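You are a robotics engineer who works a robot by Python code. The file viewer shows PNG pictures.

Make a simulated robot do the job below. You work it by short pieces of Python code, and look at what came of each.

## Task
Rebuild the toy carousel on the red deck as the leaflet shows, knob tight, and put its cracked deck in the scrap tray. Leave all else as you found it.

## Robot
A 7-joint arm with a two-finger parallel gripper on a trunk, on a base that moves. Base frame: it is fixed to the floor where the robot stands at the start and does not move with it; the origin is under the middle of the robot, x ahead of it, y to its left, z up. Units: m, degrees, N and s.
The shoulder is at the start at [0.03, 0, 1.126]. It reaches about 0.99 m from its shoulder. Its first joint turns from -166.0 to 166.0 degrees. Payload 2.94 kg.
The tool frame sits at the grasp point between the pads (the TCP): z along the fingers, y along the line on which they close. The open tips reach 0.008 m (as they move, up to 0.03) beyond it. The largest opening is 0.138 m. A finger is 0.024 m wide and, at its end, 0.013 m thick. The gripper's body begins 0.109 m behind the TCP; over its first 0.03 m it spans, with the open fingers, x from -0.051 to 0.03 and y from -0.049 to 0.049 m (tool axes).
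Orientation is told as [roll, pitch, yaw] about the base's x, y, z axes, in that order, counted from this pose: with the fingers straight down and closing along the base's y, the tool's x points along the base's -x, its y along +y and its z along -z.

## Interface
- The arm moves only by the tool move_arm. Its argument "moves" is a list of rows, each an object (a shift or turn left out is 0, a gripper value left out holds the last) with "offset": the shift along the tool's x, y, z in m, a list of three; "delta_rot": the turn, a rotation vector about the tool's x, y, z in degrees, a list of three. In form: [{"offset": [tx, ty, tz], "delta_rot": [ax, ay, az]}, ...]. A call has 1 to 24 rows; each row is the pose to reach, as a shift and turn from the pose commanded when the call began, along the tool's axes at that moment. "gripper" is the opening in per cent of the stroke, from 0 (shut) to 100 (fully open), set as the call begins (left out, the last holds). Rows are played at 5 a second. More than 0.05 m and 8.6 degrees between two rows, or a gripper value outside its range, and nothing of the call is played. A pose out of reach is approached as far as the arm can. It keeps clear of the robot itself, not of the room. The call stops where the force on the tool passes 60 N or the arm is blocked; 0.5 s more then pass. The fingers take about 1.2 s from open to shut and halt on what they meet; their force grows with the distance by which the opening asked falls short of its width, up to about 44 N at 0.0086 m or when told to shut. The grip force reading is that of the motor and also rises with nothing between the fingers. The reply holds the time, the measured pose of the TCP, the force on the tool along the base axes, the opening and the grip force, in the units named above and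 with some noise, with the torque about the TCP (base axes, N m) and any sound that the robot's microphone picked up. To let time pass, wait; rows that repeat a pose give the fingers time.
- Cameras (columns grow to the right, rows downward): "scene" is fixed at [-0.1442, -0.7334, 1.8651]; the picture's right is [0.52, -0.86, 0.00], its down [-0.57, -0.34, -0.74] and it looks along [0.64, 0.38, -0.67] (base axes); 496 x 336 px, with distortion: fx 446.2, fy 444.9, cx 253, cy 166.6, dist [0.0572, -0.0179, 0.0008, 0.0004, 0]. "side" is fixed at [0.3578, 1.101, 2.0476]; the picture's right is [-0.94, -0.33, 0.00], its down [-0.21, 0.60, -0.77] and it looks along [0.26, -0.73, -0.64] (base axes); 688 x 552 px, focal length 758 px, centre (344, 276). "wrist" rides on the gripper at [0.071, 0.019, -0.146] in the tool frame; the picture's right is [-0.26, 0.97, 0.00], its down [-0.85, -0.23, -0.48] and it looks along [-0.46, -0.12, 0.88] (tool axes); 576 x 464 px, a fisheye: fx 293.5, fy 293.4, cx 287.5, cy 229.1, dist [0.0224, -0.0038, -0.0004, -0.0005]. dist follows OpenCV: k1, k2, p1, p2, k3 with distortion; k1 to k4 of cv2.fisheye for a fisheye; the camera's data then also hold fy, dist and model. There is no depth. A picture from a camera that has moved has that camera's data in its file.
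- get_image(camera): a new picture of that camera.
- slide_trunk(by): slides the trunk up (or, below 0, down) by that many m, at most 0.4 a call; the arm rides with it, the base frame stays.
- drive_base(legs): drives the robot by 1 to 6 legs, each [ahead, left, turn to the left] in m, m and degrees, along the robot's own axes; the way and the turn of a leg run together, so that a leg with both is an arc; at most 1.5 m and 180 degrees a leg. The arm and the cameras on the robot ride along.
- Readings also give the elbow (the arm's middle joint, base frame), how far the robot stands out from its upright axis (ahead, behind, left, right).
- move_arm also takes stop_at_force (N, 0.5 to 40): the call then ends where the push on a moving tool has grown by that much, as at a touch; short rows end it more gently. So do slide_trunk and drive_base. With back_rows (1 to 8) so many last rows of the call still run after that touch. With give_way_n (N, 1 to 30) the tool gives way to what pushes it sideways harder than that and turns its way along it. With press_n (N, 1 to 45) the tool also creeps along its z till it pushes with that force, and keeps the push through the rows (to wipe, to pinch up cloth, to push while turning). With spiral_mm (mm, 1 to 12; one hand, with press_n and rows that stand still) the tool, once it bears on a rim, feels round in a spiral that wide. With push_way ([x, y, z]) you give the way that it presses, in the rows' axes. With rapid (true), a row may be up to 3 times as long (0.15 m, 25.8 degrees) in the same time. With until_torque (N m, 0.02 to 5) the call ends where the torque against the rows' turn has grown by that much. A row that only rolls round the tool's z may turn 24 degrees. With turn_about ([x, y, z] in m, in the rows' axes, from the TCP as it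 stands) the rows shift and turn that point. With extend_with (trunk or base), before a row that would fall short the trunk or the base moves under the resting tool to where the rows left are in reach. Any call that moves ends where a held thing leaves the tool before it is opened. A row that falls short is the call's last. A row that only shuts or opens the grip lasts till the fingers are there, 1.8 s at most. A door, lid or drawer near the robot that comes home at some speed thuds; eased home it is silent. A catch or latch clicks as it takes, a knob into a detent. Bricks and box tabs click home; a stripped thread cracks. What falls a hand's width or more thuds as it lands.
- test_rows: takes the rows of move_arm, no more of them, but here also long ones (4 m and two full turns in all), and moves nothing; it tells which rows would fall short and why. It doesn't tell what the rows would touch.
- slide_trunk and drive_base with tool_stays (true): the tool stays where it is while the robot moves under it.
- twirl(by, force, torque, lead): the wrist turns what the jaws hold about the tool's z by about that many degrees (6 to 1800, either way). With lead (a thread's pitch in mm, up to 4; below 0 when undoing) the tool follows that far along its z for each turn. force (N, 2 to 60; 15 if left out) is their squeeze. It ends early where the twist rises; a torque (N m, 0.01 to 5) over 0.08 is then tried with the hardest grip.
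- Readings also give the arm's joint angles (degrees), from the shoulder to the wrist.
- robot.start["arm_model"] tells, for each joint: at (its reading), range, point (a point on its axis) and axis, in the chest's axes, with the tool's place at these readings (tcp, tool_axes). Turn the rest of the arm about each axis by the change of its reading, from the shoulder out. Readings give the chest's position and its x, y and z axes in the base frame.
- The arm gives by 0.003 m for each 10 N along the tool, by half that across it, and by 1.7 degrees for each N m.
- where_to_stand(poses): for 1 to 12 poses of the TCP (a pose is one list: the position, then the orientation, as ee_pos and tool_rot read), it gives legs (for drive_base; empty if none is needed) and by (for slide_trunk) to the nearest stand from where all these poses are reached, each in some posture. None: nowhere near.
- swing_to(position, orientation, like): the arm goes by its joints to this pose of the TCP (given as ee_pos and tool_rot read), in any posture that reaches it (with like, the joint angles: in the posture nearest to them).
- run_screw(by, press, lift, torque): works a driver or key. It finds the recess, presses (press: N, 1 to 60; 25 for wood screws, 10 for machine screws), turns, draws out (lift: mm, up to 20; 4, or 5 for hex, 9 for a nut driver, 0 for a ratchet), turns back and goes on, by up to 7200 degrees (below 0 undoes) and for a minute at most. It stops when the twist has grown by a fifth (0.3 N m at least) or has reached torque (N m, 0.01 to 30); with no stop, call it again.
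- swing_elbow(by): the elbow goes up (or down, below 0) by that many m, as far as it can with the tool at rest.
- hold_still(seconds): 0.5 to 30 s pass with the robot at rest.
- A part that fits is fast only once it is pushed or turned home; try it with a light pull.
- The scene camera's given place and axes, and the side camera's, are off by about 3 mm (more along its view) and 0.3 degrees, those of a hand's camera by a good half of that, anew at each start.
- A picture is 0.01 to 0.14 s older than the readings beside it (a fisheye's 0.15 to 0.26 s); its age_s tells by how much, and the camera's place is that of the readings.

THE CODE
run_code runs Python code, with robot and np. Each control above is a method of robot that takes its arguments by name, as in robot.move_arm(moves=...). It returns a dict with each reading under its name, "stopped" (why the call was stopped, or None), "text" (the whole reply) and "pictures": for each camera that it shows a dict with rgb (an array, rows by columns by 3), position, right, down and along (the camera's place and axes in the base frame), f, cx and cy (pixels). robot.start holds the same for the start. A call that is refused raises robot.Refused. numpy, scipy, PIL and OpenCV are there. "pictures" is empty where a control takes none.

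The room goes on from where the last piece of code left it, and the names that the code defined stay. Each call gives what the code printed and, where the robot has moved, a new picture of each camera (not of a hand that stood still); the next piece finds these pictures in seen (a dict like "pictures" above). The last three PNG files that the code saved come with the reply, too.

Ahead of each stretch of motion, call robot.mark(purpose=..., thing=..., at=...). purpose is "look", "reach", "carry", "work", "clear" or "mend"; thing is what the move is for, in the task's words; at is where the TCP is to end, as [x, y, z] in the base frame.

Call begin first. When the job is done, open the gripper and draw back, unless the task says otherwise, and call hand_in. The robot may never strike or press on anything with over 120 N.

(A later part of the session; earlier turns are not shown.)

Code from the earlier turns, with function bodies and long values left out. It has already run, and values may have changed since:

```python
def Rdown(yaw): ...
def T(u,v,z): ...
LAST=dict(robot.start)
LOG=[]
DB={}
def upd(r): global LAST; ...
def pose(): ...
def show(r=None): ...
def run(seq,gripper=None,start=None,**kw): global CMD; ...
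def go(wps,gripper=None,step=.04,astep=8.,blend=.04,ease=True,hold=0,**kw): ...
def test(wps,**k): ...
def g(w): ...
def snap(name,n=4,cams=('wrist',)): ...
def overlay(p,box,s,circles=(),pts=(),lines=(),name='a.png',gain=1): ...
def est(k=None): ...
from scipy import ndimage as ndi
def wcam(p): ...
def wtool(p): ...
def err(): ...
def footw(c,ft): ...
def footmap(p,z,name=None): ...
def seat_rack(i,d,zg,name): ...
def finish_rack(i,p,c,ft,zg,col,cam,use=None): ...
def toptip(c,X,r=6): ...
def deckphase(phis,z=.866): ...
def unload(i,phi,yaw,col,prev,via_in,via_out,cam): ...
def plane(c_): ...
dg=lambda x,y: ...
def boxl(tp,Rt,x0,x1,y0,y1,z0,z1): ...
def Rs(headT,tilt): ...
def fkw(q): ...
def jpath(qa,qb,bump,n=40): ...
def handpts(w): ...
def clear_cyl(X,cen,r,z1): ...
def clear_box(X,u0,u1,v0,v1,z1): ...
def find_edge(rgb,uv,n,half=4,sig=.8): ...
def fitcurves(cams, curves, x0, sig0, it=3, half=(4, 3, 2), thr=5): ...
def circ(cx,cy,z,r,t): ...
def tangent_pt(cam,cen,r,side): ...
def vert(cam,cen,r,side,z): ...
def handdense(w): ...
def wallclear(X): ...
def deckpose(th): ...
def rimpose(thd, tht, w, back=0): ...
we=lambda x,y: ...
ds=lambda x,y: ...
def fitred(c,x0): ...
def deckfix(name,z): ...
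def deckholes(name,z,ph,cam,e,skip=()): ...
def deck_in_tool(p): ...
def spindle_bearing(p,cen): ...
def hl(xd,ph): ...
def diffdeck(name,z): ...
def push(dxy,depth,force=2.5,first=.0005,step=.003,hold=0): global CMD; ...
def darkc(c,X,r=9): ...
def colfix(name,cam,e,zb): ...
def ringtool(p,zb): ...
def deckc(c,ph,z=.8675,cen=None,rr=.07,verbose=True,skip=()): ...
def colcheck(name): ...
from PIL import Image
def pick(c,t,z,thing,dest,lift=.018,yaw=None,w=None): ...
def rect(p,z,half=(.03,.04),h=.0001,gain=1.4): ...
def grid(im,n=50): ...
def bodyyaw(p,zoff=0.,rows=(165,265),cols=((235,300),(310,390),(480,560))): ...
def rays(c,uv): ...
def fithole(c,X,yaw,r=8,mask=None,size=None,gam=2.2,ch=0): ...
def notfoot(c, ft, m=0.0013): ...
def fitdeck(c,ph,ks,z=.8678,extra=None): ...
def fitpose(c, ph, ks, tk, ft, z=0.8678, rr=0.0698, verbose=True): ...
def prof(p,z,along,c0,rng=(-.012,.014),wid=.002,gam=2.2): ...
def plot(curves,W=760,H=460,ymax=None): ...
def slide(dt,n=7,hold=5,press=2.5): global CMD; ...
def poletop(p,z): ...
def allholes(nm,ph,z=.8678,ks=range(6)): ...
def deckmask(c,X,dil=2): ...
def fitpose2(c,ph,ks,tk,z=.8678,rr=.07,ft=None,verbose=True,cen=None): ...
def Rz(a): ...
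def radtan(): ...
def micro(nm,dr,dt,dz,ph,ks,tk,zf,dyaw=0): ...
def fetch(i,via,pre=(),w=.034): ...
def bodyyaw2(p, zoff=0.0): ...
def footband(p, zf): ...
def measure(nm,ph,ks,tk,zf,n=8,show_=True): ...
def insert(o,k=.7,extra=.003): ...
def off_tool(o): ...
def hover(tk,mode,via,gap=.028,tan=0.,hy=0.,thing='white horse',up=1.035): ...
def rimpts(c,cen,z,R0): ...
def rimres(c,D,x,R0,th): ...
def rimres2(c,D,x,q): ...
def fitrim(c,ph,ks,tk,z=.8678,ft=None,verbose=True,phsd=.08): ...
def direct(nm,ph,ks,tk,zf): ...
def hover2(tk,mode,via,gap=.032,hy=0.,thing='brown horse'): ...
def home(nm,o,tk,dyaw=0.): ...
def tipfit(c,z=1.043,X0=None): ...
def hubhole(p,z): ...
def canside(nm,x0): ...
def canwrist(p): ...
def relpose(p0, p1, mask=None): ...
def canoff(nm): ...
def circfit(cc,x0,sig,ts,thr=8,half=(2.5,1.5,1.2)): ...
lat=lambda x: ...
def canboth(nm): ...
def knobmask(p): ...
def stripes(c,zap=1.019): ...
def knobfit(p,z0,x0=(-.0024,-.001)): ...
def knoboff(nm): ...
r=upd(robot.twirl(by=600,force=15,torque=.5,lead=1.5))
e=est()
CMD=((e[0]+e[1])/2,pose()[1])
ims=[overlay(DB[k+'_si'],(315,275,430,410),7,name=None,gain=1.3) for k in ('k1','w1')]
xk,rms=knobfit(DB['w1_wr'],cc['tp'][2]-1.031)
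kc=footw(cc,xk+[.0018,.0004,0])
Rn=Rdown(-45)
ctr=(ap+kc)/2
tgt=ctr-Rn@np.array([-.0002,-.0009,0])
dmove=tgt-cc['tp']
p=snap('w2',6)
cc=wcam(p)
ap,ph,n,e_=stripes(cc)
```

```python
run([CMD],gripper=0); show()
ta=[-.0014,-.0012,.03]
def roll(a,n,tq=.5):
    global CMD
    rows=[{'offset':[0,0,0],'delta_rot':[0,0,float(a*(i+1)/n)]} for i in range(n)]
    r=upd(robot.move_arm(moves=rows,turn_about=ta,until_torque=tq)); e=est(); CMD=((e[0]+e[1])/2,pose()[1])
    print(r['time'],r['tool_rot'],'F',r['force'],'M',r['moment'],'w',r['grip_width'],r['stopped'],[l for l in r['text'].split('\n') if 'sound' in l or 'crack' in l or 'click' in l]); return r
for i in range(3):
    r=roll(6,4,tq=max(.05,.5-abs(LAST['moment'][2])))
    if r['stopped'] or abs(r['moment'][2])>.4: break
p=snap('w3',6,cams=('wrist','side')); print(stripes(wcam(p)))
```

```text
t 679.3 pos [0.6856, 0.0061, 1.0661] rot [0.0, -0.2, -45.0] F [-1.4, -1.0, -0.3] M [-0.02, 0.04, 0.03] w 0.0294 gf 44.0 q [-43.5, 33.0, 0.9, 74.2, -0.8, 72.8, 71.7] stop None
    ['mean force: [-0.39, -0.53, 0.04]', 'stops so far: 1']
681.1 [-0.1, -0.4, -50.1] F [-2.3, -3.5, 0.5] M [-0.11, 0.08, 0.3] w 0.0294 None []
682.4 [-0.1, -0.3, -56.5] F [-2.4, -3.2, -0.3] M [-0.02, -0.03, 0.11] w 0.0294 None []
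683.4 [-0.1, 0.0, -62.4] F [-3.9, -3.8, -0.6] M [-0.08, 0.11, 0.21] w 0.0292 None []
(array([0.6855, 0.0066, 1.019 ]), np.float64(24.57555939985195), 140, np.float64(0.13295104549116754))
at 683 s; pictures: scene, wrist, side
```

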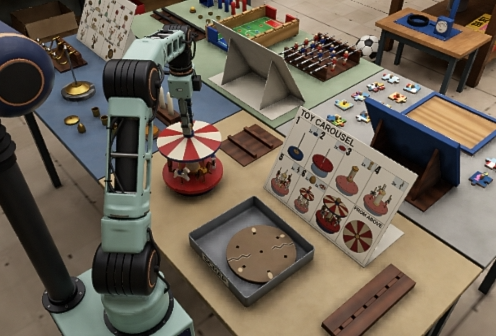

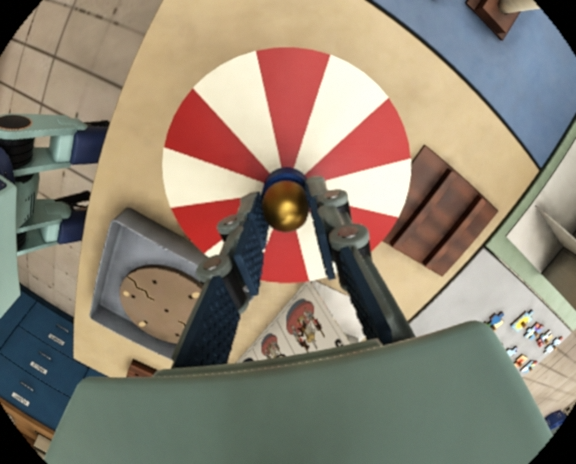

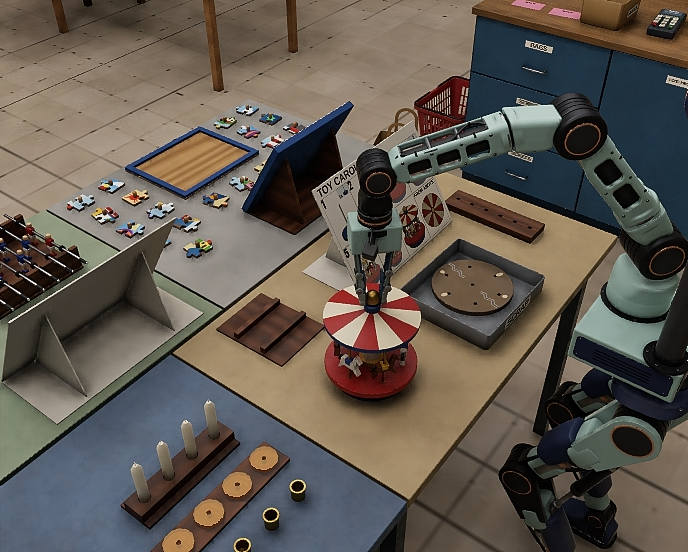

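```python
r=go([(CMD[0]+[-.001,-.001,.005],None)],step=.00125,ease=False,stop_at_force=5); print(r['text'])
e=est(); CMD=((e[0]+e[1])/2,pose()[1])
p=snap('w4',6,cams=('wrist','side')); cc=wcam(p); ap,ph,n,e_=stripes(cc); xk,rms=knobfit(p,cc['tp'][2]-1.031); d=ap-footw(cc,xk); print(ap,ph,((cc['Rt'].T@(d*[1,1,0]))*1000).round(2)[:2])
```

```text
t 684.9 pos [0.6859, 0.0065, 1.064] rot [0.0, 0.0, -62.6] F [-0.6, -0.9, 0.4] M [-0.04, 0.04, 0.03] w 0.0292 gf 43.7 q [-45.5, 33.0, -2.6, 74.3, 1.4, 72.8, 87.9] stop stopped in row 5: the force on the tool changed by as much as was asked; the commanded pose now lies on the row's line, as far along as the tool got
    ['stops so far: 1', "stopped in row 5: the force on the tool changed by as much as was asked; the commanded pose now lies on the row's line, as far along as the tool got"]
time: 684.9
ee_pos: [0.6859, 0.0065, 1.064]
tool_rot: [0.0, 0.0, -62.6]
force: [-0.6, -0.9, 0.4]
moment: [-0.04, 0.04, 0.03]
grip_width: 0.0292
grip_force: 43.7
joint angles: [-45.5, 33.0, -2.6, 74.3, 1.4, 72.8, 87.9]
elbow: [0.3764, -0.1397, 1.4107]
joints allow a turn about the tool's z of: [110.0, -290.0]
trunk travel left (down, up): [-0.345, 0.109]
robot x, y, heading: [0.1506, -0.234, -17.6]
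stands out: [0.495, 0.283, 0.482, 0.283]
chest position: [0.1467, -0.2355, 1.1246]
chest axes: [[0.9529, -0.3033, 0.0], [0.3033, 0.9529, 0.0], [0.0, 0.0, 1.0]]
stops so far: 1
stopped in row 5: the force on the tool changed by as much as was asked; the commanded pose now lies on the row's line, as far along as the tool got
[0.6856 0.0063 1.019 ] 25.87607322609206 [1.61 0.7 ]
at 685 s; pictures: scene, wrist, side
```

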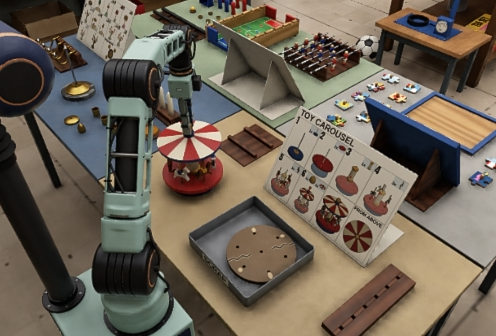

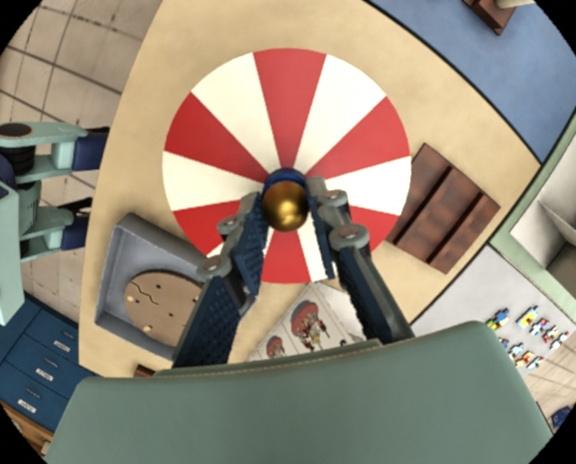

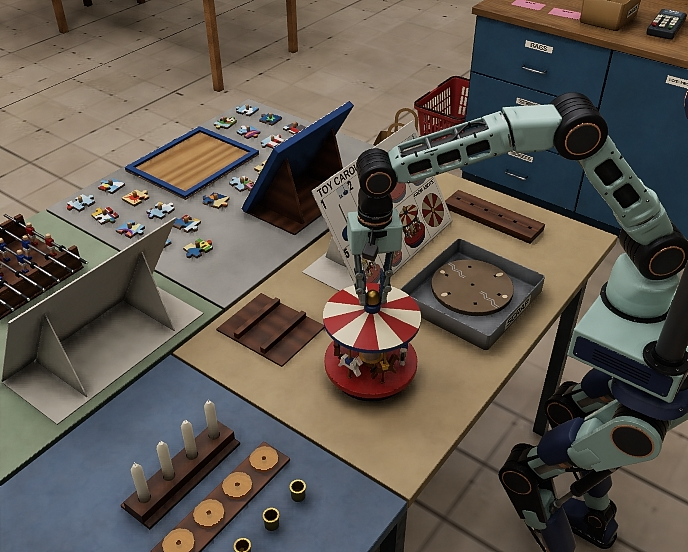

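```python
end=T(.60,-.02,1.17)
robot.mark(purpose='clear',thing='knob',at=list(end))
run([CMD],gripper=g(.06))
wps=[(CMD[0]+[0,0,.075],None),(end,Rdown(-40))]
test(wps); go(wps,blend=.03,hold=1)
p=snap('z0',8,cams=('wrist','side','scene'))
print(type(DB['S0']),type(DB['D0']))
def rgb(a): return a['rgb'] if isinstance(a,dict) else a
s0_,d0_=rgb(DB['S0']),rgb(DB['D0']); print(s0_.shape,d0_.shape)
side0=s0_ if s0_.shape[0]==552 else d0_; scene0=d0_ if s0_.shape[0]==552 else s0_
Image.fromarray(np.hstack([side0,DB['z0_si']['rgb']]).astype(np.uint8)).resize((1926,773),Image.LANCZOS).save('a.png')
Image.fromarray(np.hstack([scene0,DB['z0_sc']['rgb']]).astype(np.uint8)).resize((1984,672),Image.LANCZOS).save('b.png')
Image.fromarray(np.hstack([overlay(DB['z0_si'],(315,275,430,410),7,name=None,gain=1.3),overlay(p,(330,90,465,225),7,name=None,gain=1.3)])).save('c.png')
```

```text
every row is in reach
t 688.1 pos [0.5671, -0.1985, 1.1727] rot [0.0, -0.3, -40.3] F [-0.3, 0.6, -0.6] M [0.0, 0.02, -0.02] w 0.0601 gf 0.1 q [-30.2, 1.7, -5.8, 100.4, 0.1, 77.7, 47.0] stop None
    ['stops so far: 1']
<class 'dict'> <class 'dict'>
(336, 496, 3) (552, 688, 3)
at 688 s; pictures: scene, wrist, side, a.png, b.png, c.png
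```

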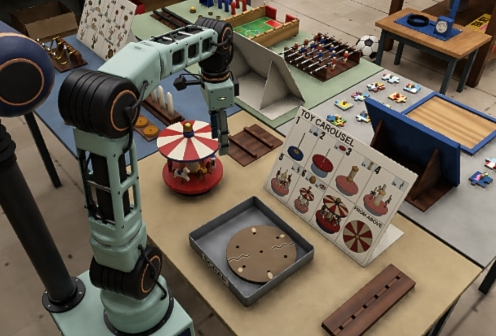

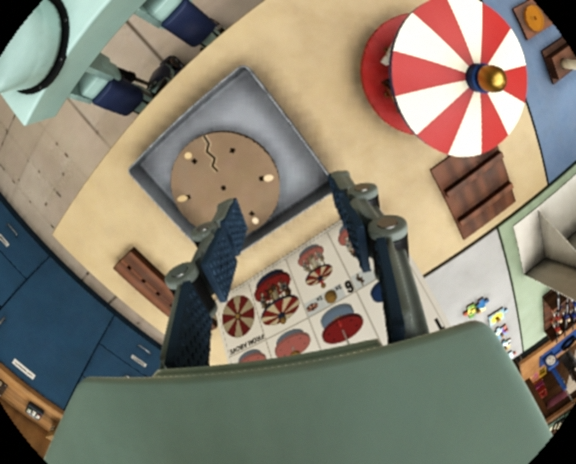

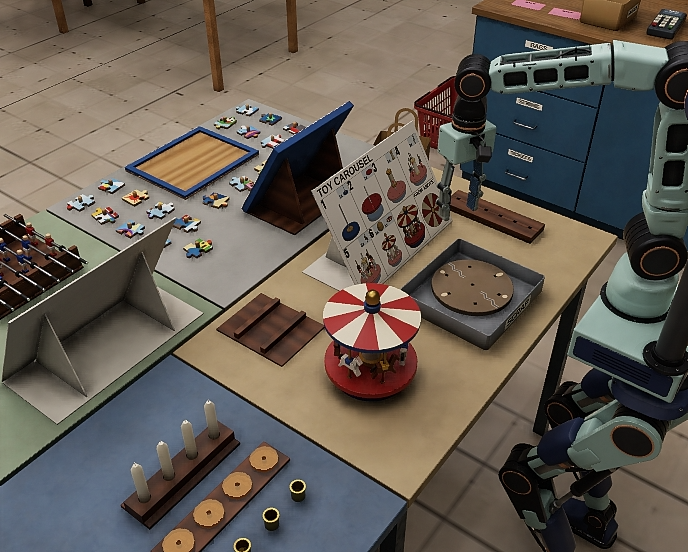

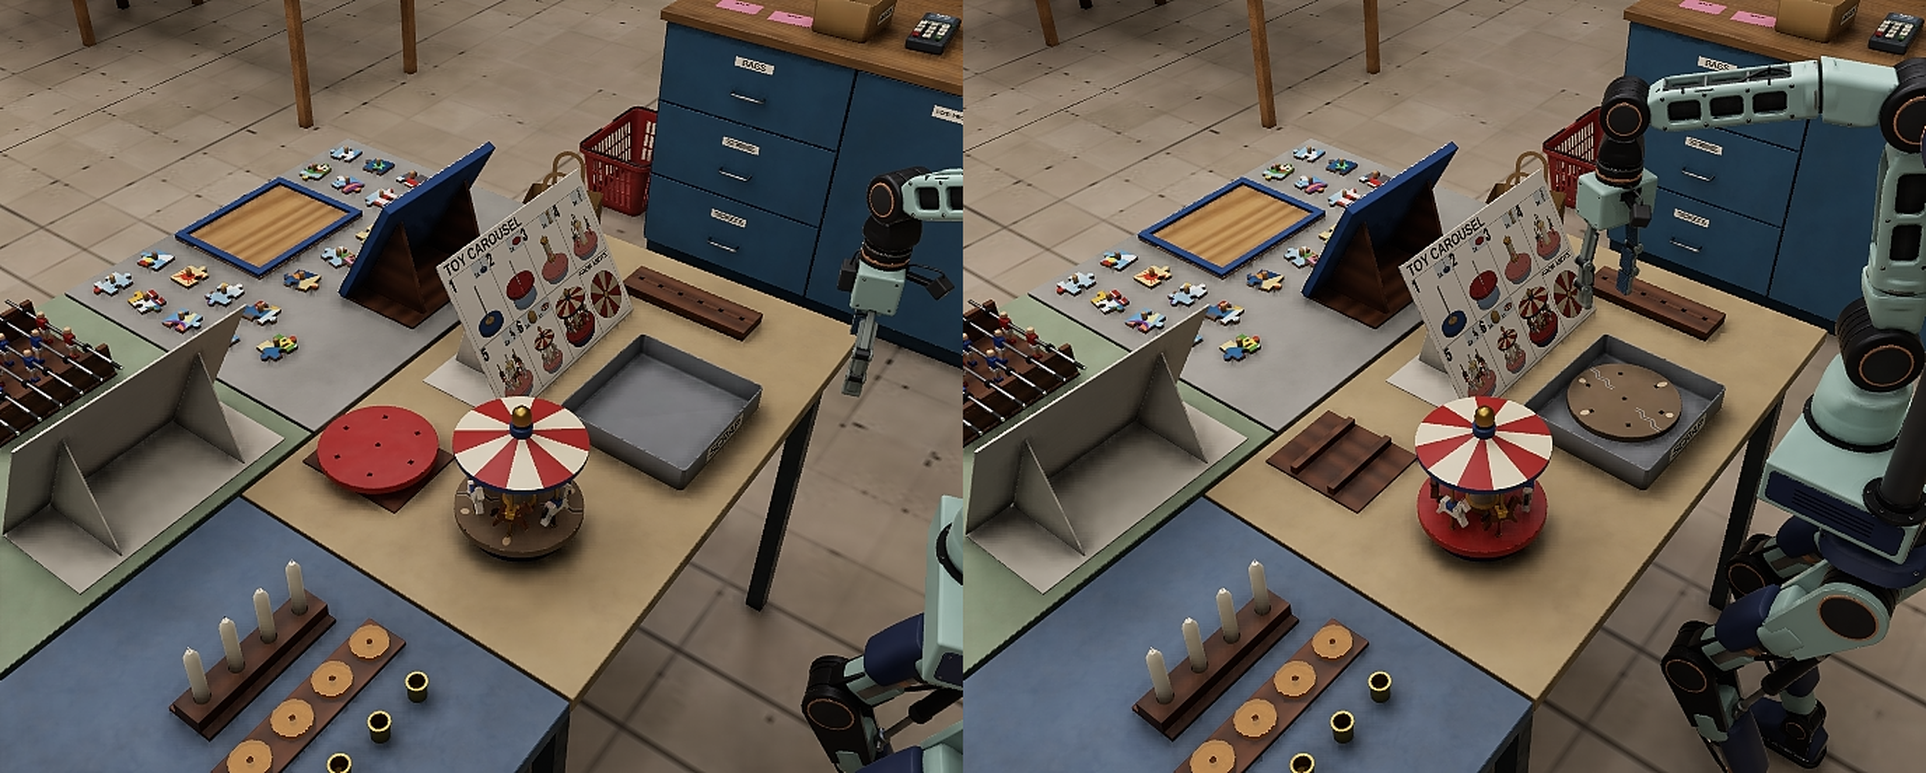

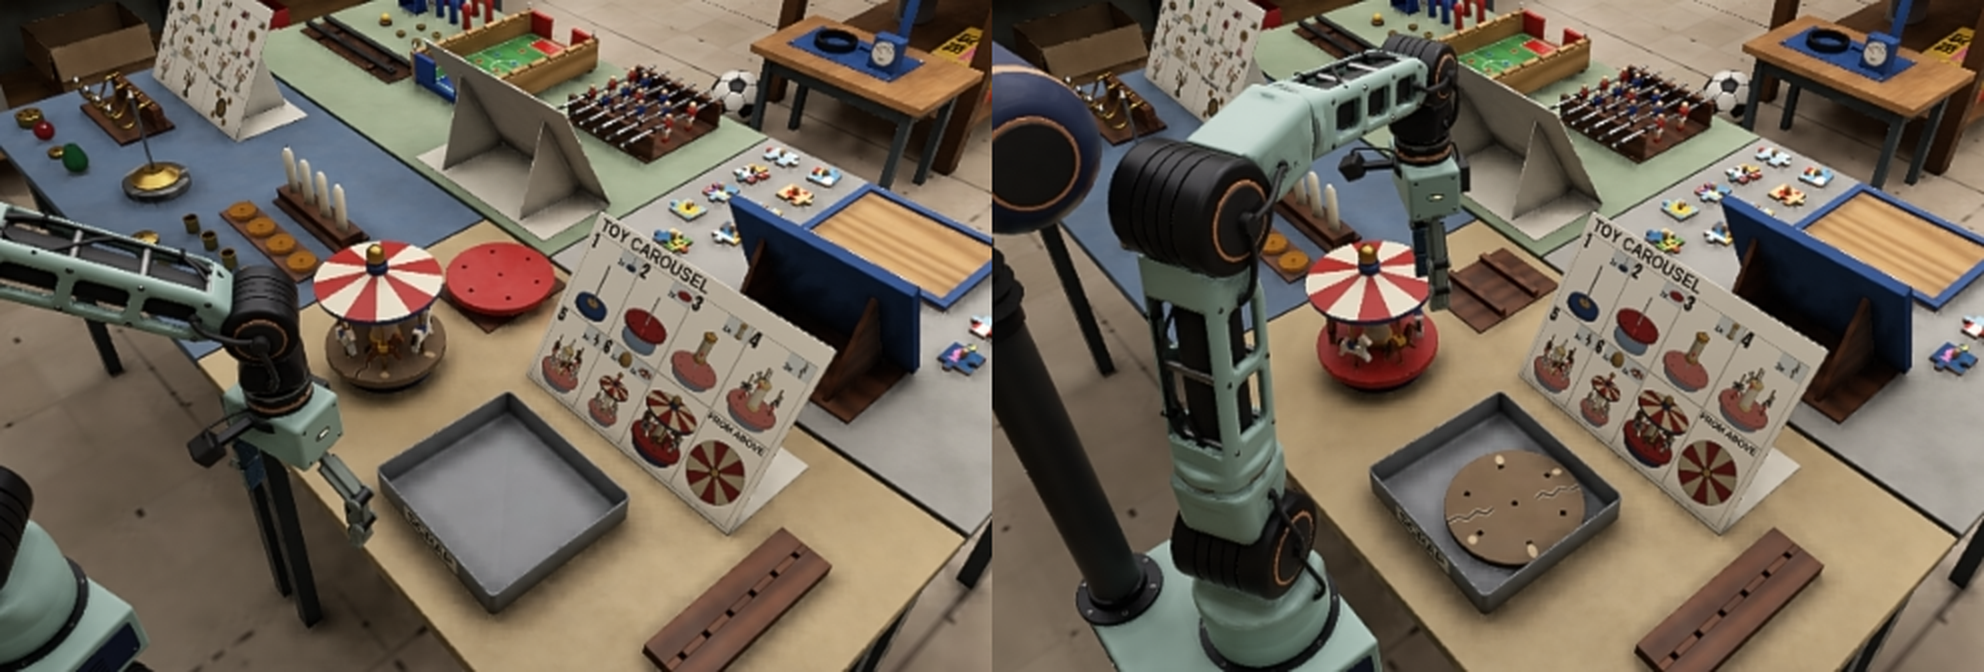

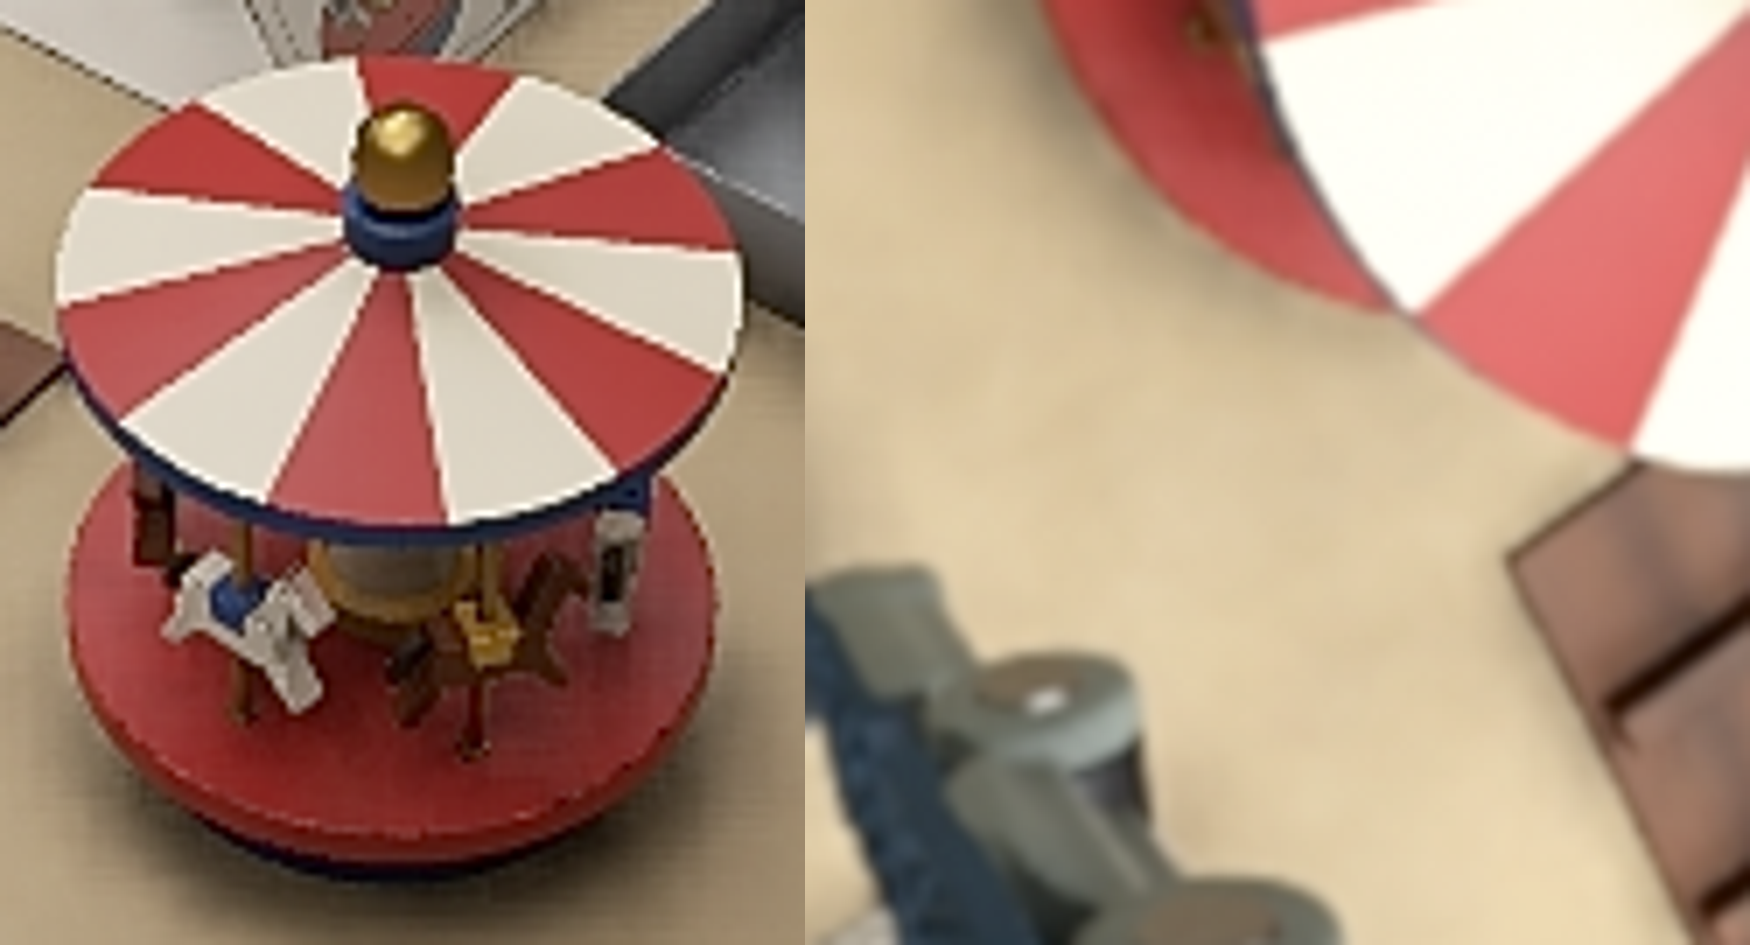

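```python
def knobcen(k):
    im=DB[k]['rgb'].astype(float)[284:310,360:386]; R_,G_,B_=im[...,0],im[...,1],im[...,2]
    m=(G_>.5*R_)&(G_<.95*R_)&(B_<.62*G_)&(R_>35); m=ndi.binary_fill_holes(m); lb,n=ndi.label(m); m=lb==lb[12,12]
    yy,xx=np.nonzero(m); return round(xx.mean(),2),round(yy.mean(),2),yy.min(),yy.max(),len(yy)
for k in ('k1_si','w1_si','z0_si'): print(k,knobcen(k))
Image.fromarray(np.hstack([overlay(DB[k],(356,284,390,318),20,name=None,gain=1.3) for k in ('k1_si','z0_si')])).save('a.png')
```

```text
k1_si (np.float64(12.26), np.float64(13.15), np.int64(6), np.int64(20), 143)
w1_si (np.float64(12.27), np.float64(13.27), np.int64(7), np.int64(19), 141)
z0_si (np.float64(12.24), np.float64(13.38), np.int64(7), np.int64(20), 149)
at 688 s; pictures: a.png
```

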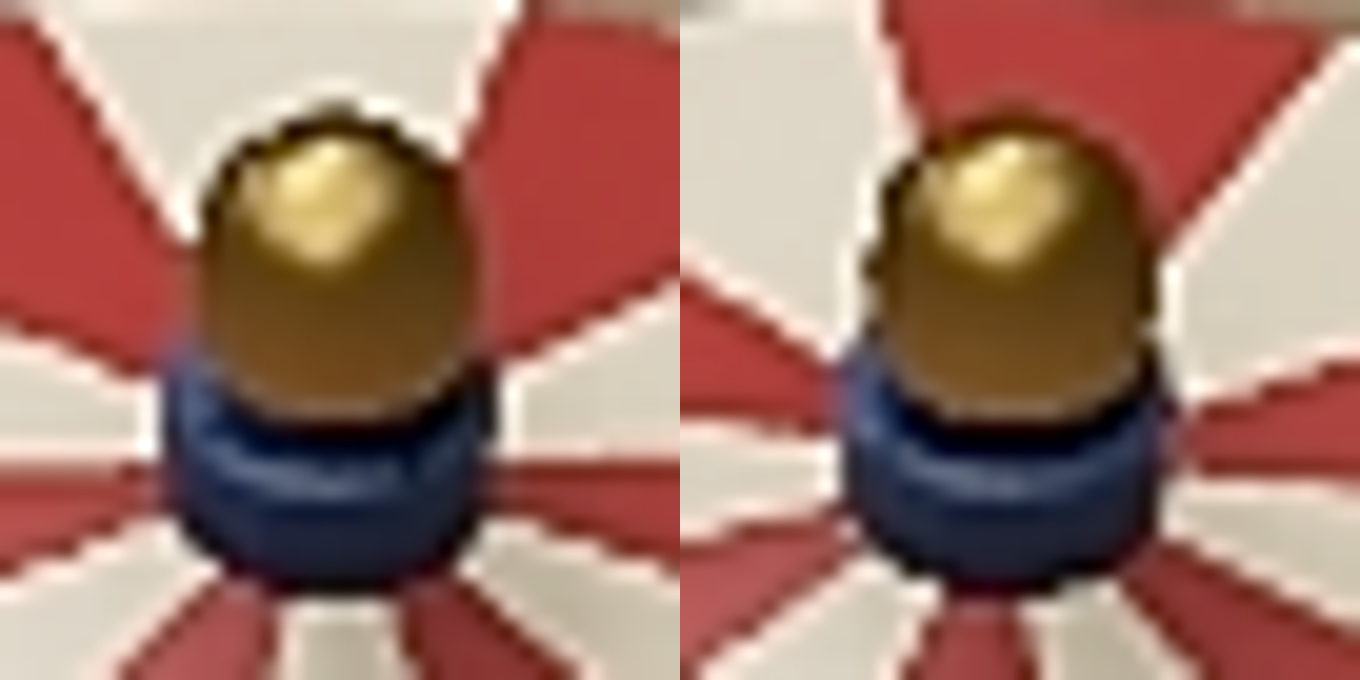

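Request:
hand_in()

```text
Handed in.
```

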